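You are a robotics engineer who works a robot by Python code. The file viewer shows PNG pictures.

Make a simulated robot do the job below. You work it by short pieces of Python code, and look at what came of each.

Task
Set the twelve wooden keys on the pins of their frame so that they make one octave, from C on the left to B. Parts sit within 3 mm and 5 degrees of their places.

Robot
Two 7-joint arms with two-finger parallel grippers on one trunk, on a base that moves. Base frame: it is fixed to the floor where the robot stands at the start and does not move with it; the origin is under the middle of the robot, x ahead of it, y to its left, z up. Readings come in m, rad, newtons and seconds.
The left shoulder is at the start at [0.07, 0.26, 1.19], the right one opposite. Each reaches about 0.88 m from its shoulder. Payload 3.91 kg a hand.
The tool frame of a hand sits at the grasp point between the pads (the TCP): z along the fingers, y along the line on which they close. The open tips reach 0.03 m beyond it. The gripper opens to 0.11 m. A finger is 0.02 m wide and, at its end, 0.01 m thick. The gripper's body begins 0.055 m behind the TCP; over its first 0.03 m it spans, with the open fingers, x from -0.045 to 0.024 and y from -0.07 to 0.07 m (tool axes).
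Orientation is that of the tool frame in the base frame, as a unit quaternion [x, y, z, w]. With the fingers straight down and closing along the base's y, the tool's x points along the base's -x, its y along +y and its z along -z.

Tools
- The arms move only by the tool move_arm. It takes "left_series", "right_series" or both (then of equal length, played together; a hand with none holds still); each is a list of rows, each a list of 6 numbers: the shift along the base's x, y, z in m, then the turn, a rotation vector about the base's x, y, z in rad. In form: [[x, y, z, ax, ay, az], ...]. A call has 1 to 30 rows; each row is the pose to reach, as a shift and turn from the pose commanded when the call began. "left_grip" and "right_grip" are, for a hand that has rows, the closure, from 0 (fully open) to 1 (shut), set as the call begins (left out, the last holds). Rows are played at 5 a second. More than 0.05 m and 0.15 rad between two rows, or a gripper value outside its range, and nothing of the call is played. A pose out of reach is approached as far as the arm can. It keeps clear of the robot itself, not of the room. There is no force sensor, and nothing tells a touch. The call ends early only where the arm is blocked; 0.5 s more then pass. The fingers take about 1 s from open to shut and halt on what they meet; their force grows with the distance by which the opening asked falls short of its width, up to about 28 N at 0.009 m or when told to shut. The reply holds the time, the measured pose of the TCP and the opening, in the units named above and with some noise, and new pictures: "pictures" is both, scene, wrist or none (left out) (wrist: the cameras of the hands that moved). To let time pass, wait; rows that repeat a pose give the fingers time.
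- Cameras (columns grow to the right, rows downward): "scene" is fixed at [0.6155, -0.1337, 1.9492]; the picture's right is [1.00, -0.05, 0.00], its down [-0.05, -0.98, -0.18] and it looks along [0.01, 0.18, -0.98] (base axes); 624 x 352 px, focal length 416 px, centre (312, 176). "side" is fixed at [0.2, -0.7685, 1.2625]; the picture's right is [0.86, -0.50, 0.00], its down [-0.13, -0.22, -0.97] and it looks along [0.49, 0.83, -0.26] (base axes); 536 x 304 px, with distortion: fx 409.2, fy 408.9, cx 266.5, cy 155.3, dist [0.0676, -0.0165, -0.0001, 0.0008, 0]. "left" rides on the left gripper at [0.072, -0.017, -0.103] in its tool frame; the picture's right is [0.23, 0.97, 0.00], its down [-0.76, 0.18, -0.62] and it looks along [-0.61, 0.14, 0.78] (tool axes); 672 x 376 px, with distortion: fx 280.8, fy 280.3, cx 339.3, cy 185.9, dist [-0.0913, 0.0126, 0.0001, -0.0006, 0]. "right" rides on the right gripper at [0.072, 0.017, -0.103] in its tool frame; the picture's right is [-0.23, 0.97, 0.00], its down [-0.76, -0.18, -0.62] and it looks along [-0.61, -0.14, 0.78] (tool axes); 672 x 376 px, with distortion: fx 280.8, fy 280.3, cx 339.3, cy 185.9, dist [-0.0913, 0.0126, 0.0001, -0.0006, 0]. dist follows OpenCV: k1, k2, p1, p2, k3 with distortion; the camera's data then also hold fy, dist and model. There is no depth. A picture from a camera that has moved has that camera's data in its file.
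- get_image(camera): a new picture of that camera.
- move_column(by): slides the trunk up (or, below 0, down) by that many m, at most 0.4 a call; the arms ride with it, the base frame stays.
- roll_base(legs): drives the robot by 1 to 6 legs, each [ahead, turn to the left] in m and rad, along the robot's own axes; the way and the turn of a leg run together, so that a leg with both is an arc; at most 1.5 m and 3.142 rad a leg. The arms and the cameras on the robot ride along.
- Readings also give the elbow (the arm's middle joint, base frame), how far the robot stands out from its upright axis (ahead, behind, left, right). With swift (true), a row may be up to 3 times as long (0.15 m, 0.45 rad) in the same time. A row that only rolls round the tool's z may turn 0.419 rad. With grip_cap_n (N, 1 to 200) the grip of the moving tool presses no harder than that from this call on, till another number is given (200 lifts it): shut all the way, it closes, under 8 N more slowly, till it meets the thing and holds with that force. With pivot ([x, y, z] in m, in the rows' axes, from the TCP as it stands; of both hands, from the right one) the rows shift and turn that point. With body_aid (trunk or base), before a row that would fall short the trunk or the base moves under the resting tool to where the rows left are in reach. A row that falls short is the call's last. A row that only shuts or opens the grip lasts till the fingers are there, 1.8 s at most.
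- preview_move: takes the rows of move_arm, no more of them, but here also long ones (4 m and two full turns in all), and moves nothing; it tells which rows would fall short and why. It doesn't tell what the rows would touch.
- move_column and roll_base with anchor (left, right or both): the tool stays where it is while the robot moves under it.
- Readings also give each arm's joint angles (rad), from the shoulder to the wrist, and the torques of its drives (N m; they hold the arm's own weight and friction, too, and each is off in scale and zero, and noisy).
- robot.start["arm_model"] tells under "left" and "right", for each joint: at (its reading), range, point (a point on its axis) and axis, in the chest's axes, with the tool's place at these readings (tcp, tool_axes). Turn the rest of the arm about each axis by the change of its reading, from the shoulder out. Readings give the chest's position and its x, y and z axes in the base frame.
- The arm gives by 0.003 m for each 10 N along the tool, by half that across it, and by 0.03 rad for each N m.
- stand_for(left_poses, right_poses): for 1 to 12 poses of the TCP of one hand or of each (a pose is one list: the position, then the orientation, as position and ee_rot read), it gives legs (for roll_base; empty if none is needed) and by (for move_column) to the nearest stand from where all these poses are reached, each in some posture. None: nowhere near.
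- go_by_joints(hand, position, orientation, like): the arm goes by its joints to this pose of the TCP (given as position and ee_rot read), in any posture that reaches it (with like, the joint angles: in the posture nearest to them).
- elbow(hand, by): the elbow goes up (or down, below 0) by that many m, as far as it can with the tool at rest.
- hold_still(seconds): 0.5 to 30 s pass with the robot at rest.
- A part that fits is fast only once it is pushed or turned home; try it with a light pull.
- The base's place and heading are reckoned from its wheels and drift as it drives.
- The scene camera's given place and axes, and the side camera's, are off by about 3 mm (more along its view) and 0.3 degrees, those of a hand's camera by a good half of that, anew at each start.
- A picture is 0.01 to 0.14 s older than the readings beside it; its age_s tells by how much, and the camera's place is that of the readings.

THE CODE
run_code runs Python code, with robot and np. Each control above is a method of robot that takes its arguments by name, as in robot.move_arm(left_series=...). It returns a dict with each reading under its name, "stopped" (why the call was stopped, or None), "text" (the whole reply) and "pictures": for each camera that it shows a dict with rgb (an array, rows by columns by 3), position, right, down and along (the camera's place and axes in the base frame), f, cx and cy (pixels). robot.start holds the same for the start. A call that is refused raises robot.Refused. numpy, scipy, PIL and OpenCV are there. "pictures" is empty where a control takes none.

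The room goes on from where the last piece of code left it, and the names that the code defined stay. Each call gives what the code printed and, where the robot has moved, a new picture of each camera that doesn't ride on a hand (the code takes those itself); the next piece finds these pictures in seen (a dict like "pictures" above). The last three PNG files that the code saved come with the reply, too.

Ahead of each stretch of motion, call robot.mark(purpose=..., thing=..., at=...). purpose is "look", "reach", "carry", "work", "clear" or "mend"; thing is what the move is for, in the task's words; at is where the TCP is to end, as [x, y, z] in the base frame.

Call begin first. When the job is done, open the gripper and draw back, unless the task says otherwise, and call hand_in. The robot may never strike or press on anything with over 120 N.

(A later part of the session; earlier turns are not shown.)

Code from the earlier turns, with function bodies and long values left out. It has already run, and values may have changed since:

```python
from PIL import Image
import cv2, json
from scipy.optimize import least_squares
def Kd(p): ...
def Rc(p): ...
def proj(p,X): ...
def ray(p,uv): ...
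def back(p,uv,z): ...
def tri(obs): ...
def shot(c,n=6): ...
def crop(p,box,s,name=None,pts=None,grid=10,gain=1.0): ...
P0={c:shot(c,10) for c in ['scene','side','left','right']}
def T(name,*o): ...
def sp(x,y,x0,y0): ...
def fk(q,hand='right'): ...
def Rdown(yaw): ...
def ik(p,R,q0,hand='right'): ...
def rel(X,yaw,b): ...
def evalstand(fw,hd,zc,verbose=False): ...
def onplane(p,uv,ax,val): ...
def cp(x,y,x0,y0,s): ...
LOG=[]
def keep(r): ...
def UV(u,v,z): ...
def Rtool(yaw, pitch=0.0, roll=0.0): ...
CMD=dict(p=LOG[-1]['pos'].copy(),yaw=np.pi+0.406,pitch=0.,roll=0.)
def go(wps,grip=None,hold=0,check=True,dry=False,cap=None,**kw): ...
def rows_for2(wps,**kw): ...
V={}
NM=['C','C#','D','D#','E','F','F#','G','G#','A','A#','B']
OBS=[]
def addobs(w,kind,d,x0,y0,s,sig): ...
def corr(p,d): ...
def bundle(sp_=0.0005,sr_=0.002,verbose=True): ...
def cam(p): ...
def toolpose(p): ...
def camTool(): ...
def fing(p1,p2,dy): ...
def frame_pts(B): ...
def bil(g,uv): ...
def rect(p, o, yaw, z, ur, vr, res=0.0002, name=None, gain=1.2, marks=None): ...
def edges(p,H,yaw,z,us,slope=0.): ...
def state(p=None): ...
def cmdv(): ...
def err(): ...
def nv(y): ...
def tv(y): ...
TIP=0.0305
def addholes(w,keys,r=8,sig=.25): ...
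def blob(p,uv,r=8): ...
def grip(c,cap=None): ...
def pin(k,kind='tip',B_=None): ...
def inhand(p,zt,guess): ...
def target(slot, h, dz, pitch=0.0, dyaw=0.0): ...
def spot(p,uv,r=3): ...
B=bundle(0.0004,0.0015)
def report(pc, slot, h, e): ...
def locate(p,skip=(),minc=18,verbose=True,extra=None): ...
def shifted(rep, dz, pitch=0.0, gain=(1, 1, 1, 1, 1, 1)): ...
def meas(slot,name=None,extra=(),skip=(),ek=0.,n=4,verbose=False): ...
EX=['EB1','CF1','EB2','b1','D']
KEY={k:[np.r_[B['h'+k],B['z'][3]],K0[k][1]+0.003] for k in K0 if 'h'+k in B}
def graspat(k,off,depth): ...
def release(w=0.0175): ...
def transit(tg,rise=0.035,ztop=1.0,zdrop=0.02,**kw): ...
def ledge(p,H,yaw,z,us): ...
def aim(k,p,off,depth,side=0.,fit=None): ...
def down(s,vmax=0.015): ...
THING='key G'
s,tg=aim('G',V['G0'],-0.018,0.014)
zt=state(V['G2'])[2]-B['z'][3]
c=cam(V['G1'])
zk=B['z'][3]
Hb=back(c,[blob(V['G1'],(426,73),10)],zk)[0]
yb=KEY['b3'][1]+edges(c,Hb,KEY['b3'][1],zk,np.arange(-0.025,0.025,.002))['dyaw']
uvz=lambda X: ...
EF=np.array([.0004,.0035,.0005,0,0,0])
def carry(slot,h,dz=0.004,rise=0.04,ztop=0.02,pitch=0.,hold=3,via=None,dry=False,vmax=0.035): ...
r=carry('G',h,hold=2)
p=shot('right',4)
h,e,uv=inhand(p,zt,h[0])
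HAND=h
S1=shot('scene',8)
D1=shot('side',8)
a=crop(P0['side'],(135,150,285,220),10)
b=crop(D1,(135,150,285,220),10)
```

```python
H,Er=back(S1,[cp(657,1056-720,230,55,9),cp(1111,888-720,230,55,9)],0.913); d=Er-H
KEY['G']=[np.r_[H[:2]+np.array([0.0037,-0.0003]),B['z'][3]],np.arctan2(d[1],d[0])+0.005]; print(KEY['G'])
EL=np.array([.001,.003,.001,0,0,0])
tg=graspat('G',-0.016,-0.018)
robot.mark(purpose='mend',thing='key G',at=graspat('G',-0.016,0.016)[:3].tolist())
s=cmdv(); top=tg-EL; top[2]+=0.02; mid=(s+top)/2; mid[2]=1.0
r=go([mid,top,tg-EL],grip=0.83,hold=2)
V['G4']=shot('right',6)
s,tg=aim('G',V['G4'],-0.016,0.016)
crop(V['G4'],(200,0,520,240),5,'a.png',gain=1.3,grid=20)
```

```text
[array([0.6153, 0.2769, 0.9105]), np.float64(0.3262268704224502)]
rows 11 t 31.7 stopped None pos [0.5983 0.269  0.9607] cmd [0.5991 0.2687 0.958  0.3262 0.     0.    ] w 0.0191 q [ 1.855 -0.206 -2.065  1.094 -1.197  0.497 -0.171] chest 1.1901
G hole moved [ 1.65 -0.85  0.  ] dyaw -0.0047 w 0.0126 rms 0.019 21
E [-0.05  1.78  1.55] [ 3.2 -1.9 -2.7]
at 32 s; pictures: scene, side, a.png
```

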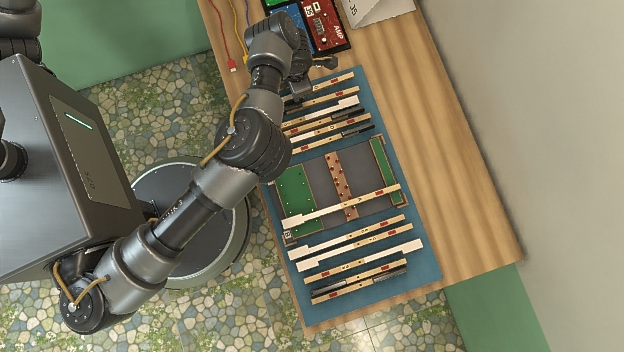

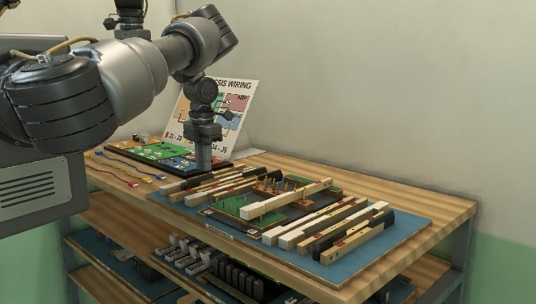

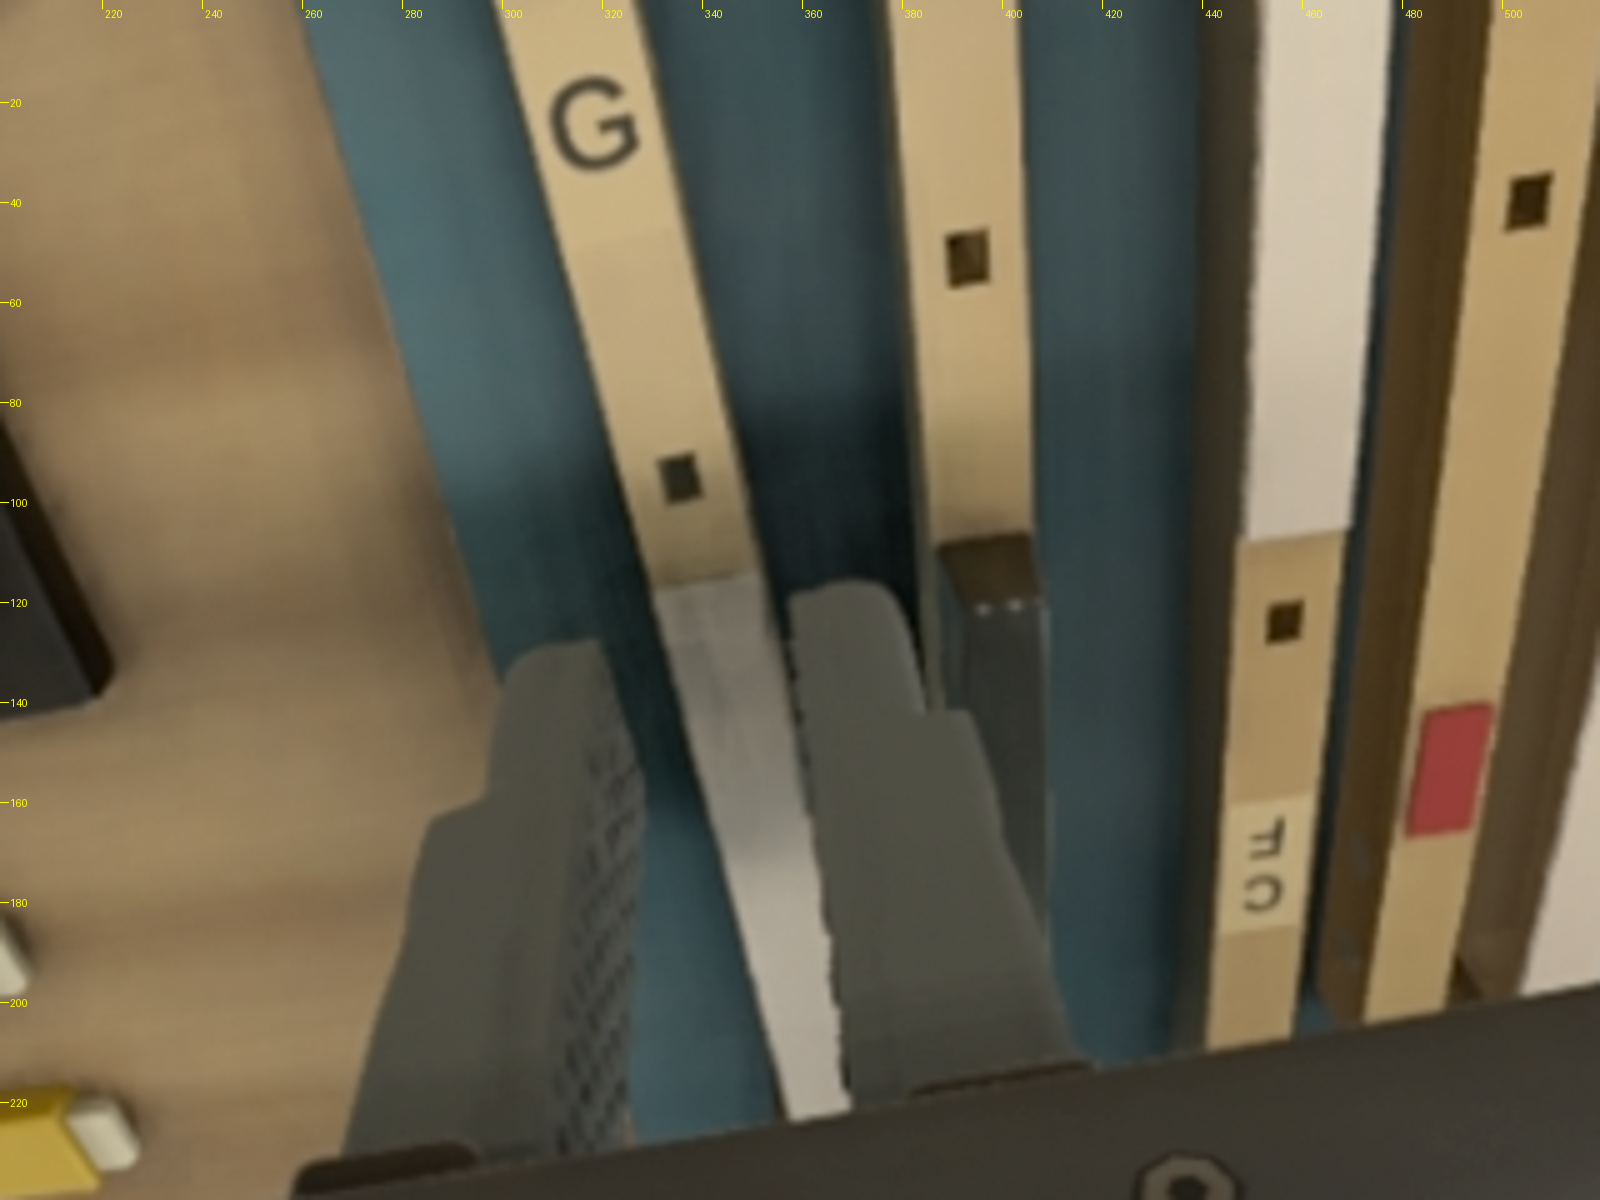

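```python
r=down(s)
print((state()-tg)*1000)
grip(1.0)
V['G5']=shot('right',4)
zt=state(V['G5'])[2]-B['z'][3]; h,e,uv=inhand(V['G5'],zt,0.016); print(zt,h,uv,{k:e[k] for k in e if k!='raw'},np.polyfit(e['raw'][:,0],e['raw'][:,1],1))
robot.mark(purpose='carry',thing=THING,at=target('G',h,-0.029)[:3].tolist())
s=cmdv(); s[2]+=0.018
r=go([s],vmax=0.009)
V['G6']=shot('right',4); h,e,uv=inhand(V['G6'],zt,0.016); print(zt,h,uv,{k:e[k] for k in e if k!='raw'},np.polyfit(e['raw'][:,0],e['raw'][:,1],1))
a=crop(V['G5'],(260,0,420,230),5,gain=1.6); b=crop(V['G6'],(260,0,420,230),5,gain=1.6)
Image.fromarray(np.hstack([np.array(a),np.array(b)])).save('b.png')
```

```text
rows 4 t 32.9 stopped None pos [0.6014 0.2711 0.9242] cmd [0.6018 0.2692 0.9235 0.3215 0.     0.    ] w 0.0191 q [ 1.787 -0.218 -2.093  1.058 -1.164  0.461 -0.171] chest 1.1901
[-1.367   2.2853 -0.2453  0.0231 -2.9658 -0.9259]
grip 0.0118 t 33.4 None
0.014422407820865013 [0.0153 0.0001 0.0144] [335.9926 129.8501] {'dyaw': np.float64(0.00047299632474322786), 'off': np.float64(-0.00013232607452236212), 'width': np.float64(0.01254278422958347), 'rms': np.float64(1.2518367526075823e-05), 'n': 18} [ 0.0016 -0.0064]
rows 4 t 34.7 stopped None pos [0.6036 0.2709 0.9428] cmd [0.6018 0.2692 0.9415 0.3215 0.     0.    ] w 0.0117 q [ 1.82  -0.216 -2.082  1.056 -1.185  0.489 -0.182] chest 1.1901
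0.014422407820865013 [0.0152 0.0002 0.0144] [336.0407 129.8954] {'dyaw': np.float64(-0.012604864381811264), 'off': np.float64(0.0005776419686953689), 'width': np.float64(0.013412320734967374), 'rms': np.float64(0.0001238695513550791), 'n': 18} [ 0.0015 -0.0064]
at 35 s; pictures: scene, side, b.png
```

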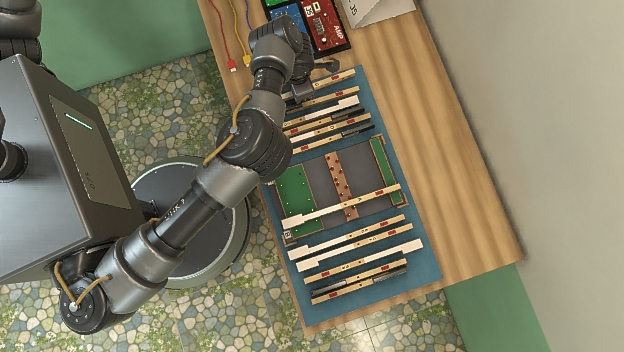

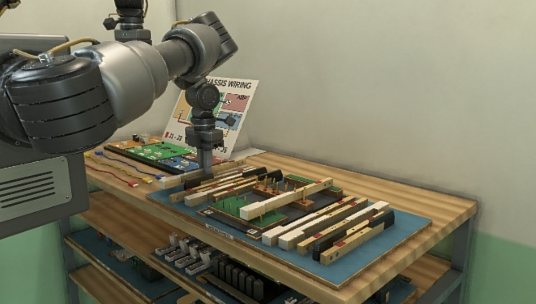

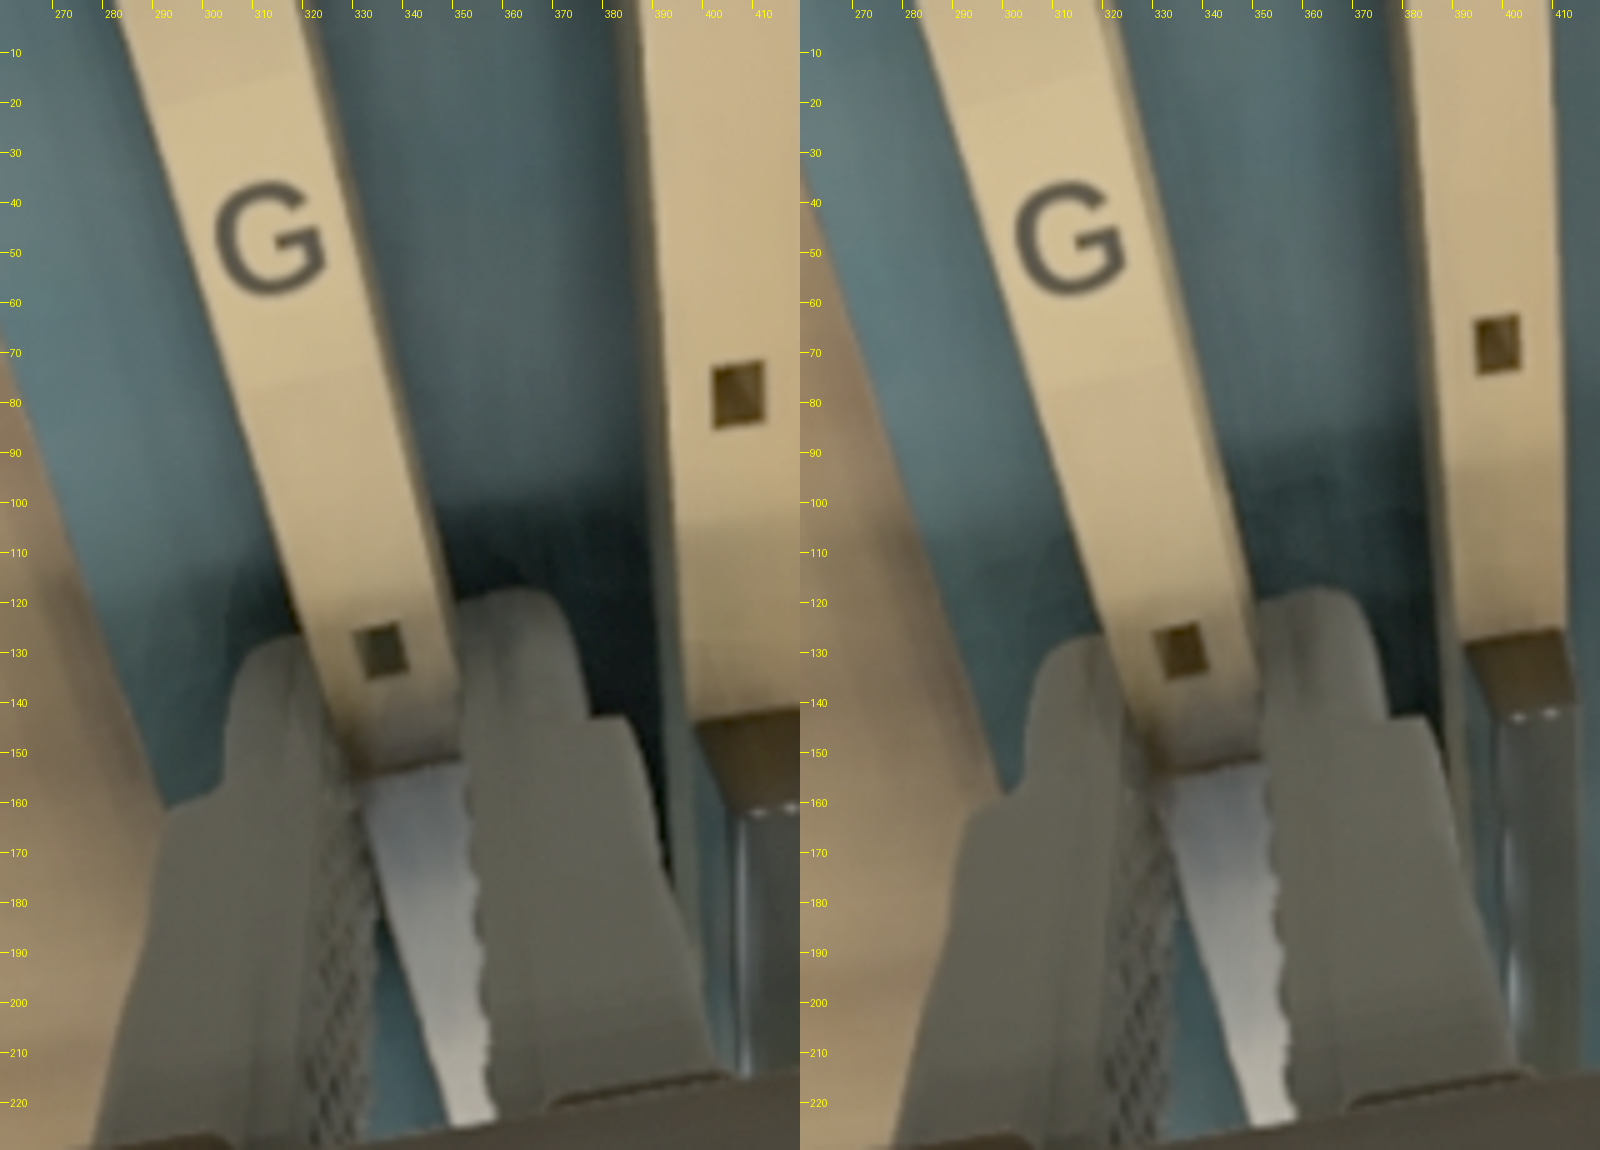

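```python
def hand(p,guess):
    global HAND,EK
    h,e,uv=inhand(p,zt,guess); k=np.polyfit(e['raw'][:,0],e['raw'][:,1],1); HAND=h; EK=k[0]
    print('in hand',np.round(h*1000,2),'uv',uv,'yaw',round(k[0],4),'edge',round(k[1]*1000,2)); return h
r=carry('G',h,rise=0.025,hold=2,vmax=0.03)
p=shot('right',4); h=hand(p,h[0])
rep=meas('G','G7',extra=EX,ek=EK,verbose=True)
crop(V['G7'],(0,0,672,376),2,'a.png',grid=50)
```

```text
rows 15 t 38.0 stopped None pos [ 0.6845 -0.0026  0.9859] cmd [ 0.6829 -0.0058  0.9853  0.2805  0.      0.    ] w 0.0117 q [ 2.009  0.508 -2.128  1.714 -1.19   0.328 -0.283] chest 1.1905
in hand [15.22  0.17 14.42] uv [336.0665 129.9314] yaw 0.0005 edge -6.41
fit [ 0.98 -0.49  1.34 -0.64 -0.86  2.96] {'C': 0.13, 'C#': 0.15, 'D': 0.3, 'D#': 0.35, 'E': 0.15, 'F': 0.17, 'F#': 0.31, 'G#': 0.18, 'A#': 0.04, 'B': 0.11, 'hEB1': 0.07, 'hCF1': 0.13, 'hEB2': 0.17, 'hb1': 0.13, 'hD': 0.22}
rep [ 1.17  0.32  4.31 -1.39  2.4  -2.89] raw [ 1.9   1.14  5.63  1.46  3.28 -1.9 ] n 15 err [ 1.34  4.23  0.77 -0.92  2.4  -2.89]
at 38 s; pictures: scene, side, a.png
```

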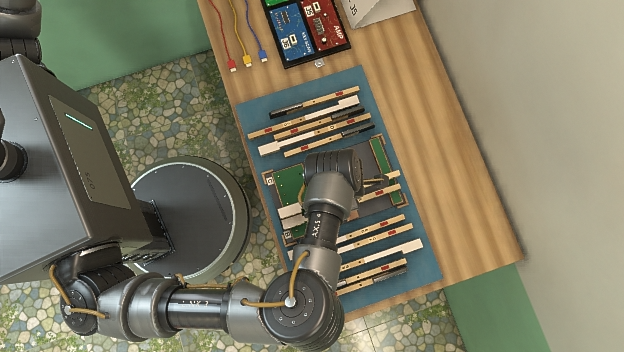

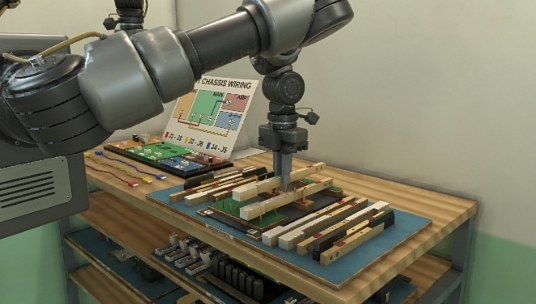

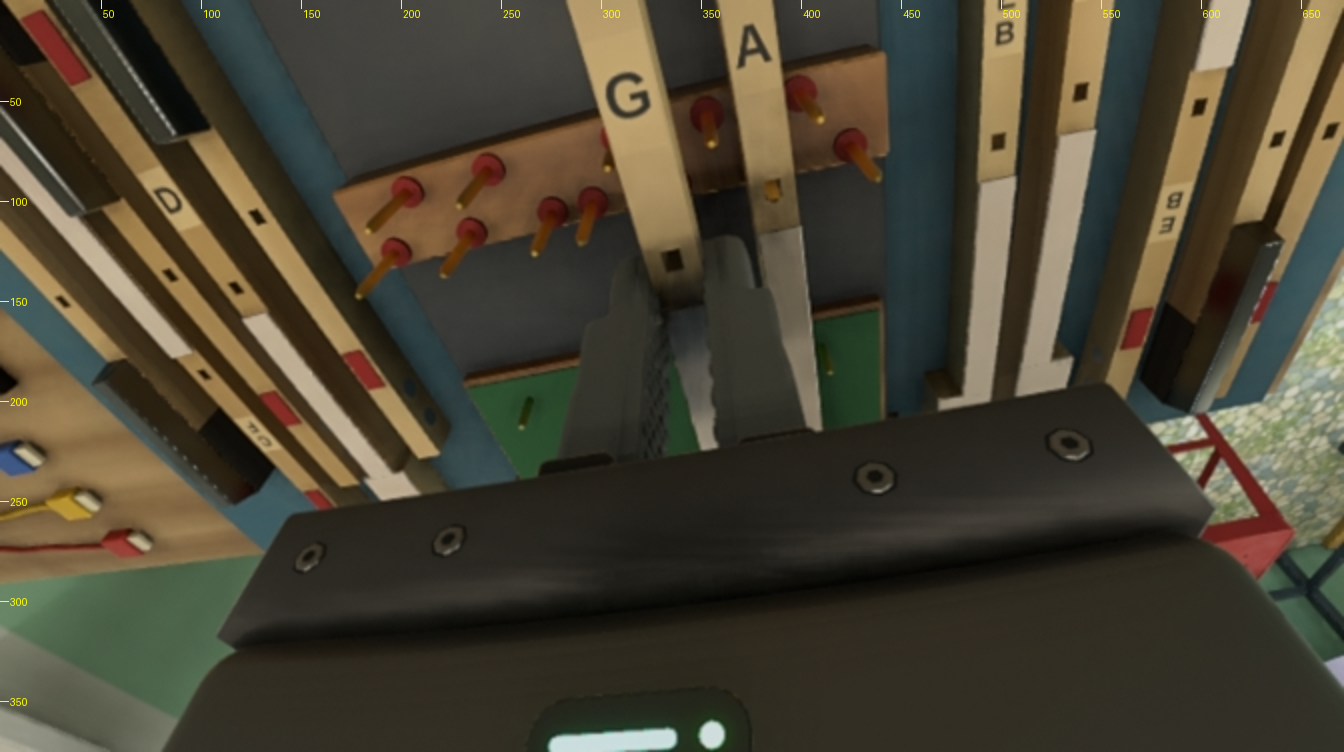

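```python
def onto(rep,dz=-0.007,pitch=0.):
    s=shifted(rep,dz,pitch=pitch,gain=(.9,.9,1,.4,0,0)); m=s.copy(); m[2]+=min(0.002,rep[2]-0.0005)-dz
    rows0=cmdv()
    return go([m,s],vmax=0.003,hold=1,ease=False)
def home(rep,dz=-0.0285,pitch=0.):
    s=shifted(rep,dz,pitch=pitch,gain=(.5,.6,1,.5,.3,0)); m=s.copy(); m[2]=CMD['p'][2]-0.007
    return go([m,s],vmax=0.005,hold=1)
r=onto(rep)
rep=meas('G','G8',extra=EX,ek=EK); h0=HAND.copy(); hand(V['G8'],h[0]); print(LOG[-1]['tq'])
ok=rep[2]<-0.0055 and np.linalg.norm(HAND-h0)<0.0005 and abs(rep[1]-0.133*rep[3])<0.0012
HAND=h0
if ok:
    r=home(rep); rep=meas('G','G9',extra=EX,ek=EK); print(LOG[-1]['tq'])
    crop(V['G9'],(200,0,480,240),5,'a.png',gain=1.3,grid=20)
```

```text
rows 5 t 39.3 stopped None pos [ 0.6818 -0.0054  0.9739] cmd [ 0.682  -0.0064  0.9739  0.2811  0.      0.    ] w 0.0117 q [ 1.988  0.515 -2.129  1.724 -1.18   0.304 -0.276] chest 1.1905
rep [-0.75 -0.49 -7.34 -1.75  1.35 -2.17] raw [-0.41 -1.36 -6.57  0.01  1.06 -3.75] n 15 err [ 0.69  3.49  0.45 -1.83  1.35 -2.17]
in hand [15.2   0.17 14.42] uv [336.0785 129.9516] yaw 0.0001 edge -6.41
[20.05 -2.58  5.68 -2.62 -0.13  0.06 -0.08]
rows 7 t 40.8 stopped None pos [ 0.6823 -0.0055  0.9534] cmd [ 0.6823 -0.006   0.9528  0.282  -0.0004  0.    ] w 0.0117 q [ 1.946  0.513 -2.135  1.719 -1.159  0.267 -0.274] chest 1.1905
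rep [ -1.01  -0.11 -28.2   -0.77   0.7   -2.07] raw [ -1.94  -1.3  -28.19   1.56   0.14  -1.95] n 8 err [ 0.06  3.4   0.75 -2.09  1.1  -2.07]
[20.18 -1.23  5.83 -2.29 -0.1  -0.05 -0.05]
at 41 s; pictures: scene, side, a.png
```

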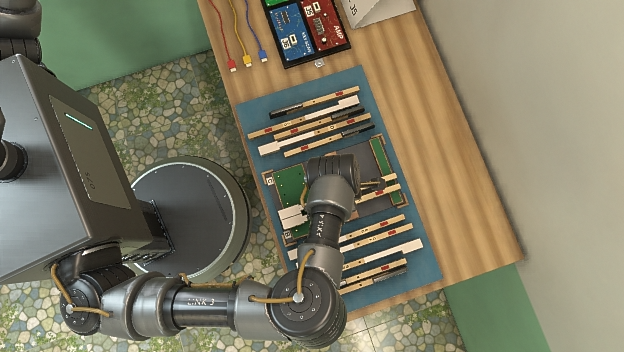

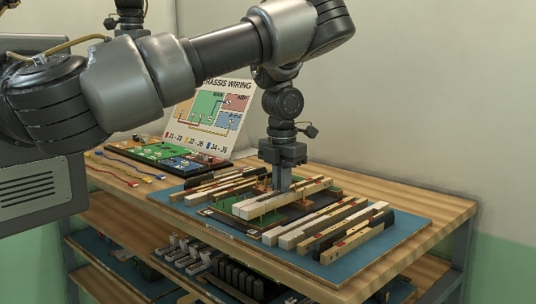

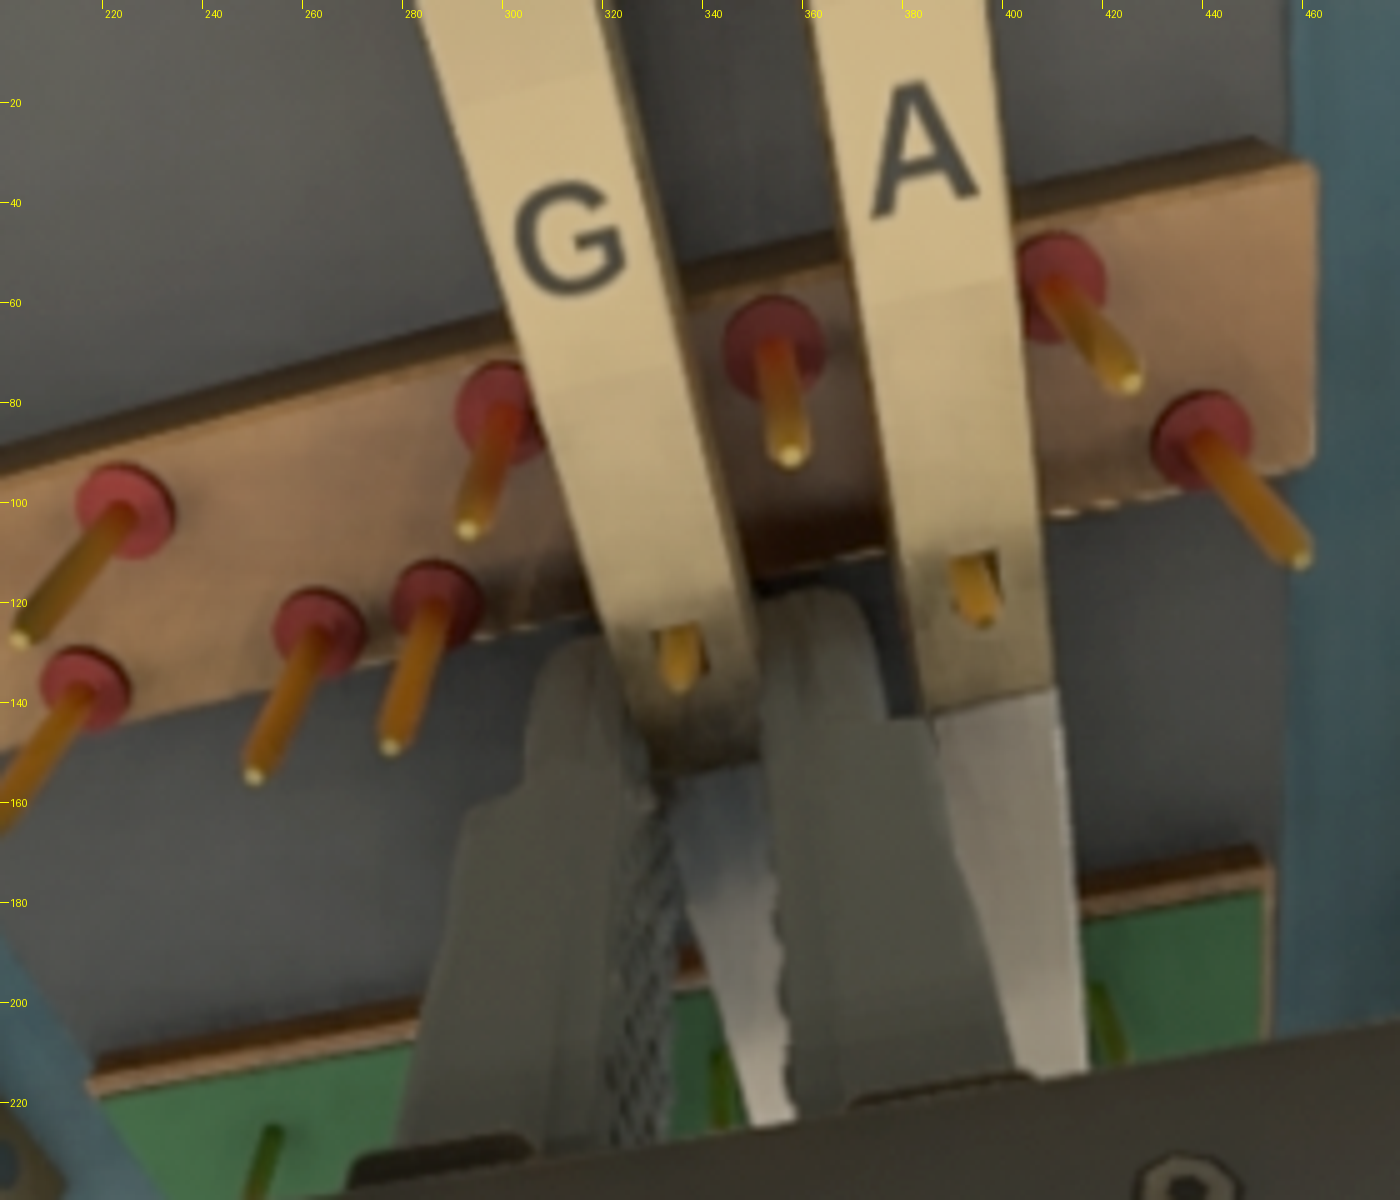

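```python
def locate(p,skip=(),minc=18,verbose=True,extra=None):
    prior=np.r_[[.0008]*3,[.002]*3]; q=p
    for ps,(rad,mx) in enumerate(((4,5.5),(2,2.0))):
        c=cam(q); obs=[]
        for k in NM:
            if k in skip: continue
            uv=proj(c,[pin(k)])[0]; s_,a_=spot(p,uv,rad)
            if s_ is not None and a_>minc and np.linalg.norm(s_-uv)<mx: obs.append((k,pin(k),s_,.2))
        for k in (extra or []):
            X=np.r_[B['h'+k],B['z'][3]]; uv=proj(c,[X])[0]
            if 12<uv[0]<660 and 12<uv[1]<200: obs.append(('h'+k,X,blob(p,uv,7),.3))
        X=np.array([o[1] for o in obs]);U=np.array([o[2] for o in obs]);sg=np.array([o[3] for o in obs])[:,None]
        f=lambda d: np.r_[((proj(cam(corr(p,d)),X)-U)/sg).ravel(),d/prior]
        r=least_squares(f,np.zeros(6),x_scale=1e-3,loss='soft_l1',f_scale=2)
        r=least_squares(f,r.x,x_scale=1e-3,loss='cauchy',f_scale=2); q=corr(p,r.x)
    if verbose: print('fit',np.round(r.x*1000,2),{o[0]:round(float(x),2) for o,x in zip(obs,np.linalg.norm(proj(cam(q),X)-U,axis=1))})
    q['obs']=obs
    return q
rep=meas('G',extra=EX,ek=EK,verbose=True)
def swing(tg,rise=0.035,zc=0.995,zdrop=0.015,grip=None,hold=2,dry=False,vmax=0.035):
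    # rise straight, turn on the way, sink straight
    s=cmdv(); up=s.copy(); up[2]+=rise; up[4:]=0
    top=tg.copy(); top[2]+=zdrop
    a=up+(top-up)*0.2; b=up+(top-up)*0.8; a[2]=max(zc,a[2]); b[2]=max(zc-0.005,b[2])
    return go([up,a,b,top,tg],grip=grip,hold=hold,dry=dry,vmax=vmax)
BO=-0.046
tg=graspat('b2',BO,-0.028); print(tg)
swing(tg-EL,dry=True)
release()
THING='black key for G sharp'
robot.mark(purpose='reach',thing=THING,at=graspat('b2',BO,-0.003)[:3].tolist())
r=swing(tg-EL)
V['b20']=shot('right',6)
crop(V['b20'],(0,0,672,376),2,'a.png',grid=50,pts=proj(cam(V['b20']),[KEY[k][0] for k in KEY]))
```

```text
fit [-1.27 -0.43 -0.35  0.5  -1.35  1.95] {'C': 0.35, 'C#': 0.1, 'D': 0.12, 'D#': 0.27, 'E': 0.1, 'F': 0.17, 'F#': 0.21, 'G#': 0.05, 'A#': 0.07, 'B': 0.34, 'hEB1': 0.22, 'hCF1': 0.24, 'hEB2': 0.15, 'hb1': 0.18, 'hD': 0.19}
rep [ -1.02  -0.09 -28.22  -0.8    0.59  -2.22] raw [ -1.94  -1.3  -28.19   1.56   0.14  -1.95] n 15 err [ 0.06  3.42  0.74 -2.12  0.99 -2.22]
[ 0.6992  0.2063  0.969  -2.8503  0.      0.    ]
27 rows; every row is in reach
grip 0.0165 t 41.6 None
rows 27 t 47.1 stopped None pos [0.7    0.2048 0.9675] cmd [ 0.6982  0.2033  0.968  -2.8503  0.      0.    ] w 0.0165 q [ 1.801 -0.093 -2.08   0.845 -1.319  0.524  2.627] chest 1.191
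at 47 s; pictures: scene, side, a.png
```

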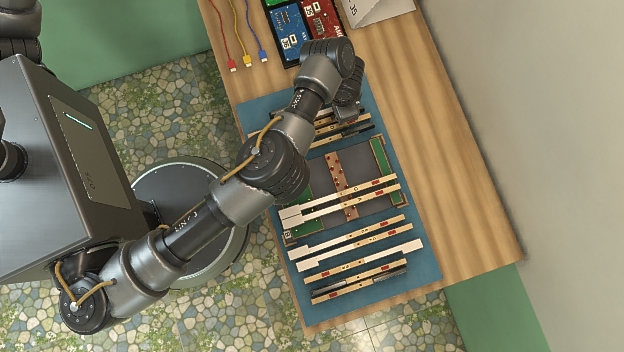

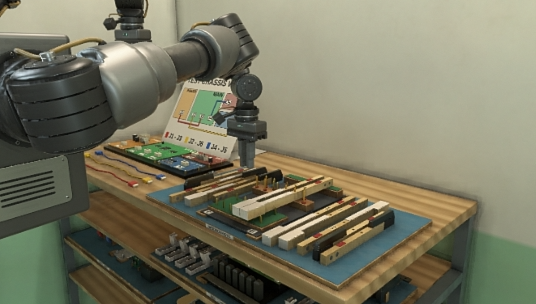

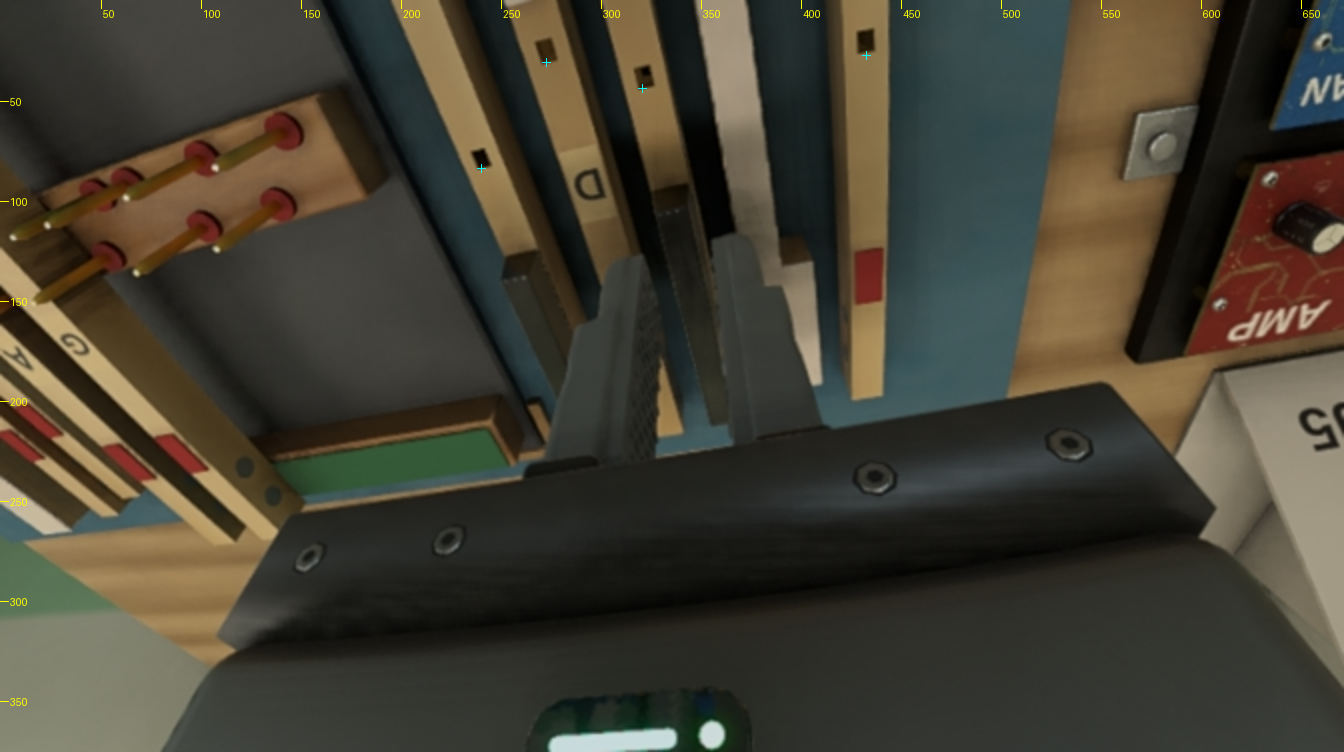

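```python
crop(V['b20'],(0,30,200,170),9,'a.png',gain=1.4)
crop(V['b20'],(220,0,450,150),8,'b.png',gain=1.5)
```

```text
at 47 s; pictures: a.png, b.png
```

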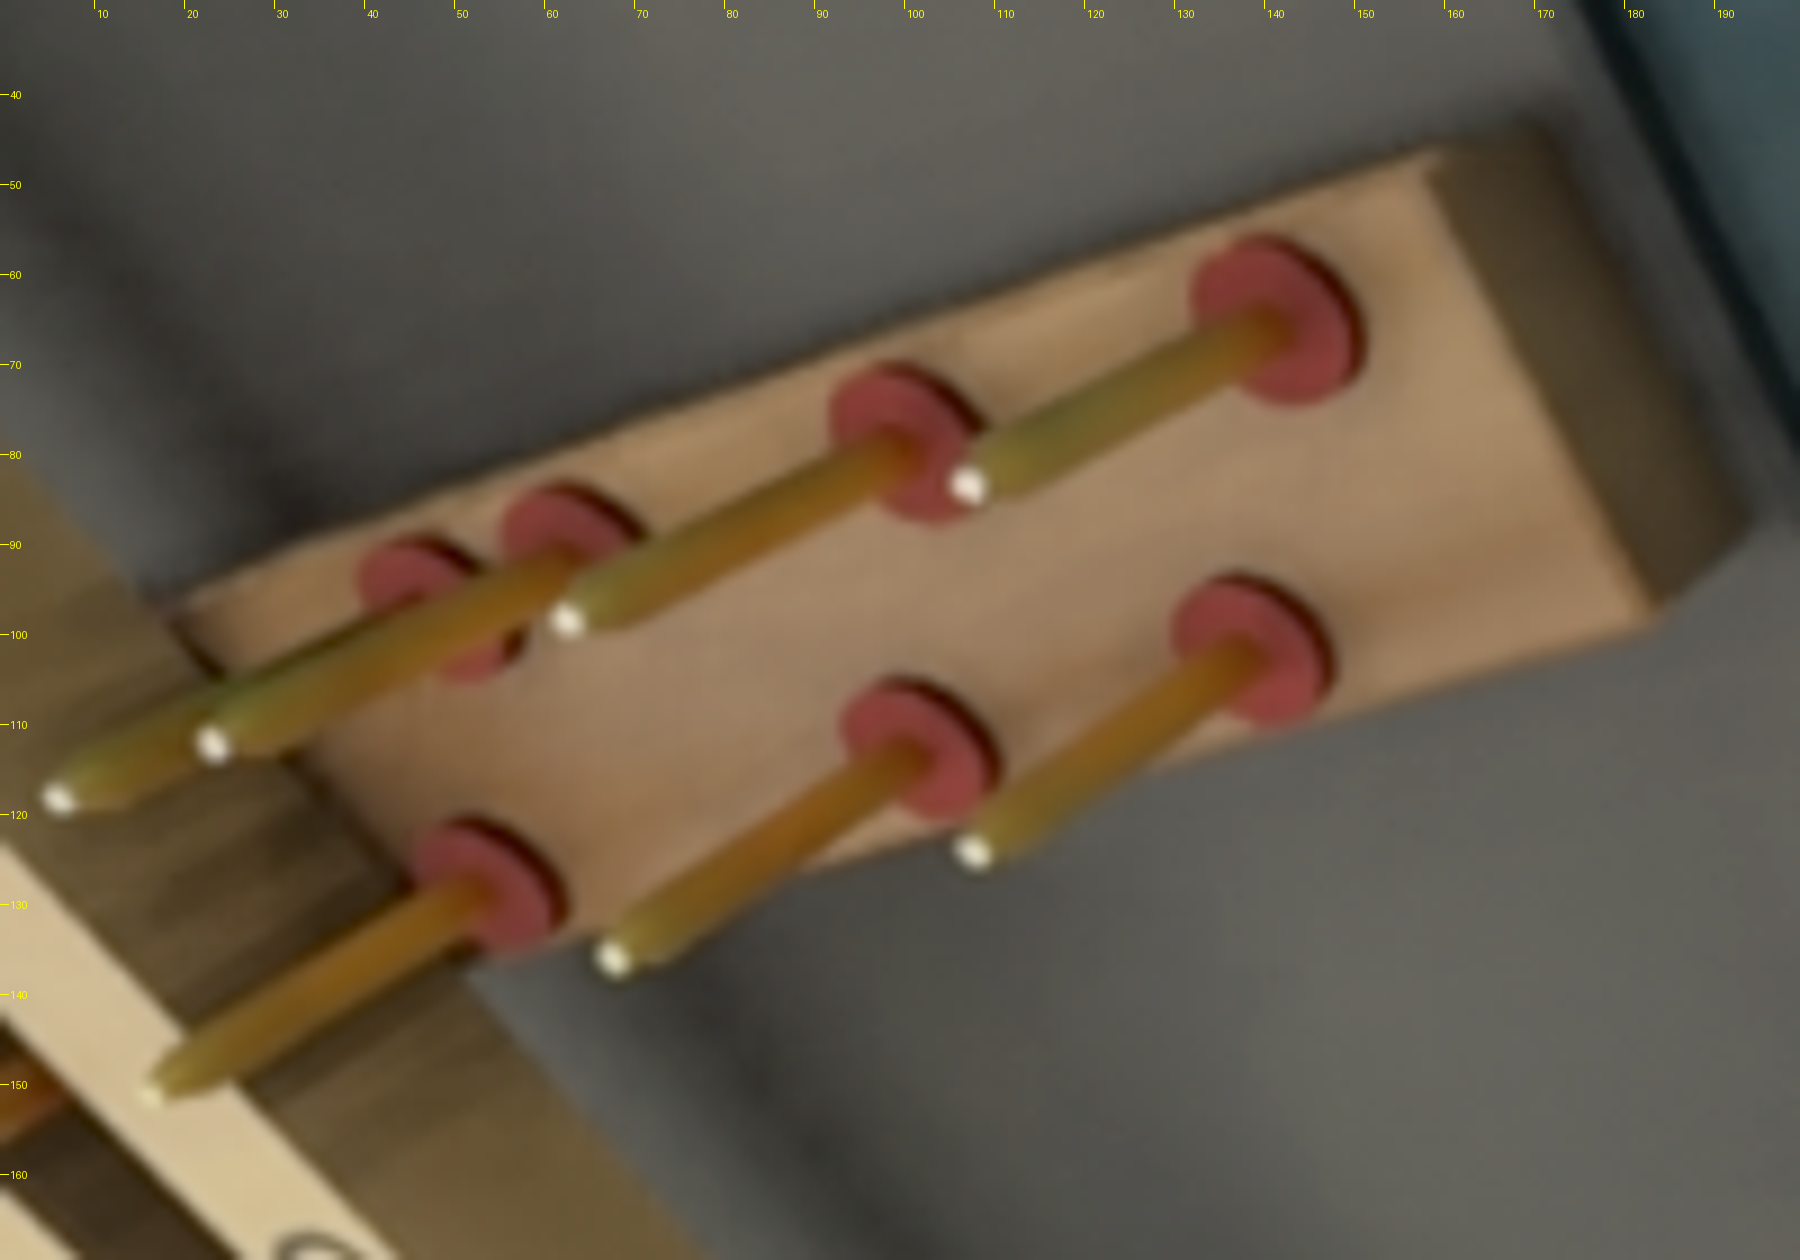

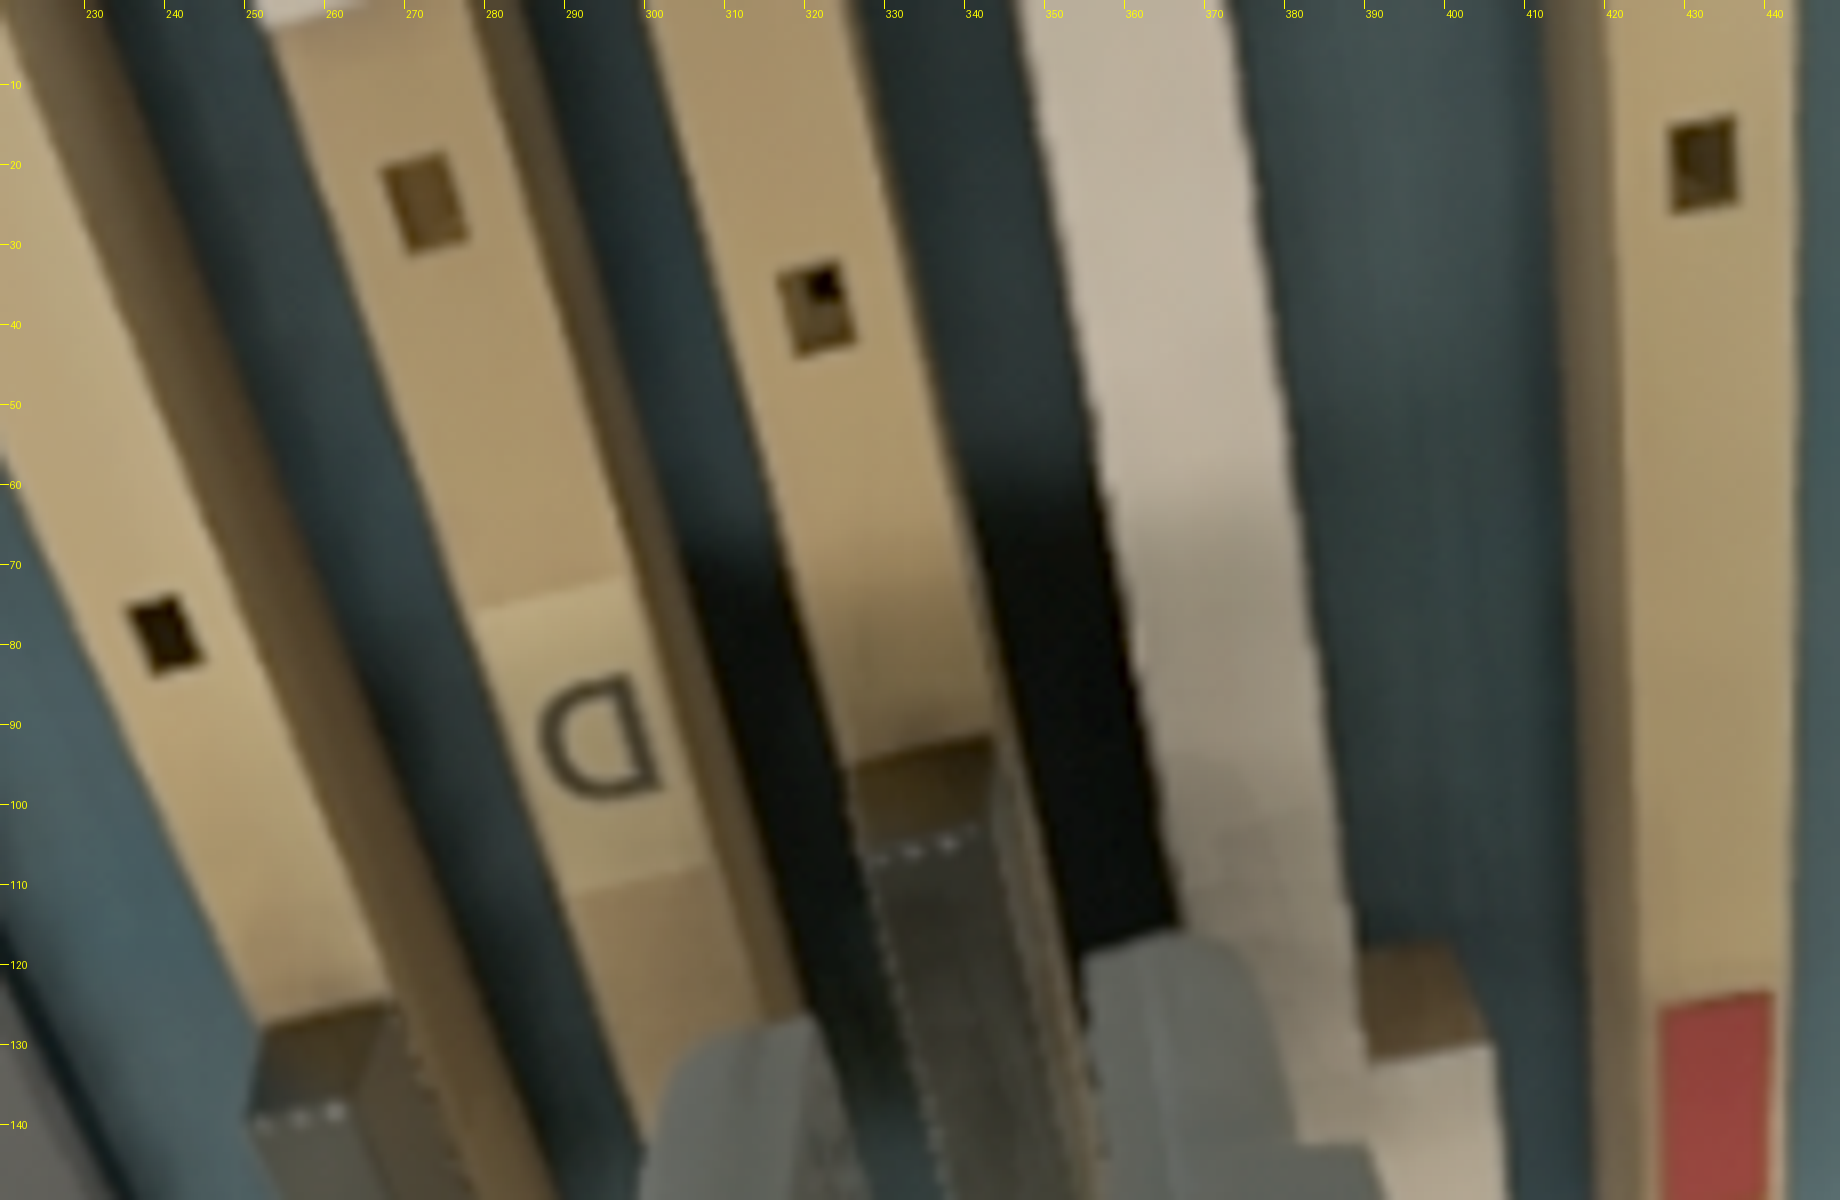

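```python
def blob(p,uv,r=8):
    g=p['rgb'].astype(np.float32)[...,0]
    bg=cv2.morphologyEx(g,cv2.MORPH_CLOSE,cv2.getStructuringElement(cv2.MORPH_ELLIPSE,(2*r+1,2*r+1)))
    ra=g/np.maximum(bg,1); u,v=uv
    for it in range(3):
        x0,y0=int(round(u)),int(round(v)); ys,xs=np.mgrid[max(y0-r,0):y0+r+1,max(x0-r,0):x0+r+1]
        a=ra[ys,xs]; m=(xs-u)**2+(ys-v)**2<=r*r
        n,lab=cv2.connectedComponents(((a<0.8)&m).astype(np.uint8))
        d=np.where(lab>0,(xs-u)**2+(ys-v)**2,1e9); l=lab.flat[d.argmin()]; core=(lab==l).astype(np.uint8)
        er=cv2.erode(core,np.ones((3,3),np.uint8)); lo=np.percentile(a[er>0],75) if er.sum()>5 else np.percentile(a[core>0],30)
        w=np.clip((1-a)/(1-lo)*2-0.5,0,1)*cv2.dilate(core,np.ones((3,3),np.uint8))
        u,v=(w*xs).sum()/w.sum(),(w*ys).sum()/w.sum()
    return np.array([u,v])
addobs('b20','tip',{'C':(968,486),'D':(567,620),'E':(213,745),'F':(59,799),'C#':(974,853),'D#':(613,958),'F#':(151,1095)},0,30,9,.3)
addobs('b20','wash',{'C':(1273,323),'D':(909,447),'C#':(1249,655),'D#':(915,753),'F#':(485,890)},0,30,9,.4)
for k,xy in {'b1':(164,636),'D':(425,203),'b2':(816,309),'b3':(1703,165)}.items():
    m=np.array(cp(*xy,220,0,8)); o=blob(V['b20'],m,9); print(k,o-m); OBS.append(('b20','hole',k,o,.25))
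B['hb3']=KEY['b3'][0][:2]
for w in ('G7','G9','A6'):
    q=locate(V[w],skip=['A','G'] if w!='A6' else ['A'],extra=['EB1','CF1','EB2','b1','D','b2','b4'],verbose=False)
    for k,X,uv,sg in q['obs']:
        if np.linalg.norm(proj(cam(q),[X])[0]-uv)<0.6: OBS.append((w,'hole' if k[0]=='h' else 'tip',k[1:] if k[0]=='h' else k,uv,.25))
addholes('G4',['b3','CF2','b2','D'],r=9); addholes('G0',['b3','CF2','b2','D'],r=9)
B=bundle(0.0008,0.002); MC=B['m']; cT=camTool()
print(fing(cp(634,144,170,130,9),cp(818,1150,230,0,9),0.046)[0],fing(cp(755,385,170,130,9),cp(900,1420,230,0,9),0.046)[0],fing(cp(153,146,430,85,9),cp(1150,1073,230,0,9),-0.046)[0])
```

```text
b1 [ 0.1351 -0.0924]
D [0.0695 0.0861]
b2 [ 0.1849 -0.0422]
b3 [0.0366 0.0263]
b3 [389.6073  53.2407] [ 3.4283 -2.0146]
CF2 [454.1455 126.0981] [ 2.2603 -2.1315]
b2 [503.12    42.6973] [ 2.1602 -2.7833]
D [541.3504  60.1302] [ 2.4274 -2.5357]
b3 [415.4864  45.3214] [ 1.1035 -0.4447]
CF2 [478.7954 115.0003] [ 0.4742 -0.8956]
b2 [526.2811  30.2037] [ 0.0432 -1.5678]
D [564.0483  45.816 ] [ 0.567  -1.5272]
A0 rms 0.066 []
A2 rms 0.091 []
A6 rms 0.078 []
G0 rms 0.043 []
G4 rms 0.052 []
G7 rms 0.1 []
G9 rms 0.069 []
b20 rms 0.208 []
w1 rms 0.168 []
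w2 rms 0.15 []
w3 rms 0.177 []
cost 44.600222003978146
m [-2.07 -0.31 -0.23 -4.72  2.01  1.32] +- [0.43 1.6  1.98 1.25 1.22 1.34]
F [691.28  21.64 279.33] +- [0.43 0.4  1.56]
z [919.01 947.93 926.95 910.94] +- [2.53 2.53 2.54 2.53]
u [  17.98 -132.57  -79.83] +- [0.05 0.29 0.19]
vb [ 76.54  62.12  48.04  33.88  19.5    6.02  -7.45 -20.83 -34.3  -47.73 -61.23 -74.57] +- [0.16 0.13 0.11 0.08 0.07 0.06]
vf [ 71.27  62.1   47.83  33.83  24.29   0.92  -7.44 -22.78 -34.31 -46.07 -61.23 -69.56] +- [0.28 0.15 0.31 0.13 0.29 0.29]
nA0 [ 0.4   0.45 -0.65 -0.35  0.21 -1.57] +- [0.52 0.48 0.5  1.9  1.75 1.34]
nA2 [ 0.27 -0.15 -0.3  -0.41 -0.17  0.35] +- [0.34 0.34 0.31 1.34 0.87 0.79]
nA6 [-0.62 -0.47  0.57  0.18  0.24 -0.03] +- [0.33 0.33 0.31 1.42 0.87 0.79]
nG0 [ 0.76 -0.08  0.24  0.13 -0.01  0.82] +- [0.61 0.53 0.52 1.86 1.79 1.65]
nG4 [-0.4   0.71  0.23 -0.57 -0.08 -0.5 ] +- [0.58 0.53 0.51 1.9  1.8  1.63]
nG7 [ 1.44 -0.55  1.08 -0.91 -1.07  2.05] +- [0.34 0.35 0.32 1.49 0.92 0.81]
nG9 [-0.89 -0.43 -0.69  0.54 -1.39  1.23] +- [0.33 0.32 0.31 1.43 0.9  0.8 ]
nb20 [-0.23  1.22 -0.17  0.42  0.14 -0.08] +- [0.7  0.67 0.56 1.75 1.31 1.08]
nw1 [-0.49 -0.3  -1.08 -0.03  0.75 -1.33] +- [0.62 0.55 0.5  1.48 1.45 1.27]
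nw2 [-0.02 -0.22  0.18 -0.14  0.89 -0.65] +- [0.38 0.38 0.34 1.35 0.95 0.84]
nw3 [-0.15  0.06  0.53  0.1   0.93  0.15] +- [0.52 0.47 0.49 1.54 1.44 1.  ]
hA [ 766.93 -242.34] +- [0.63 0.64]
hCF1 [ 732.22 -121.33] +- [0.52 0.49]
hCF2 [605.06 202.63] +- [0.51 0.48]
hD [649.35 167.53] +- [0.46 0.44]
hEB1 [ 714.77 -100.24] +- [0.5  0.47]
hEB2 [ 732.53 -164.32] +- [0.55 0.53]
hb1 [678.57 146.85] +- [0.46 0.42]
hb2 [654.42 192.99] +- [0.48 0.45]
hb3 [641.22 249.51] +- [0.52 0.51]
hb4 [ 726.2  -200.04] +- [0.59 0.57]
hb5 [ 731.06 -218.7 ] +- [0.61 0.6 ]
[ 0.0095 -0.056   0.0298] [-0.0089 -0.0558  0.029 ] [0.0089 0.0556 0.0319]
at 47 s; pictures: none, as the robot has not moved
```

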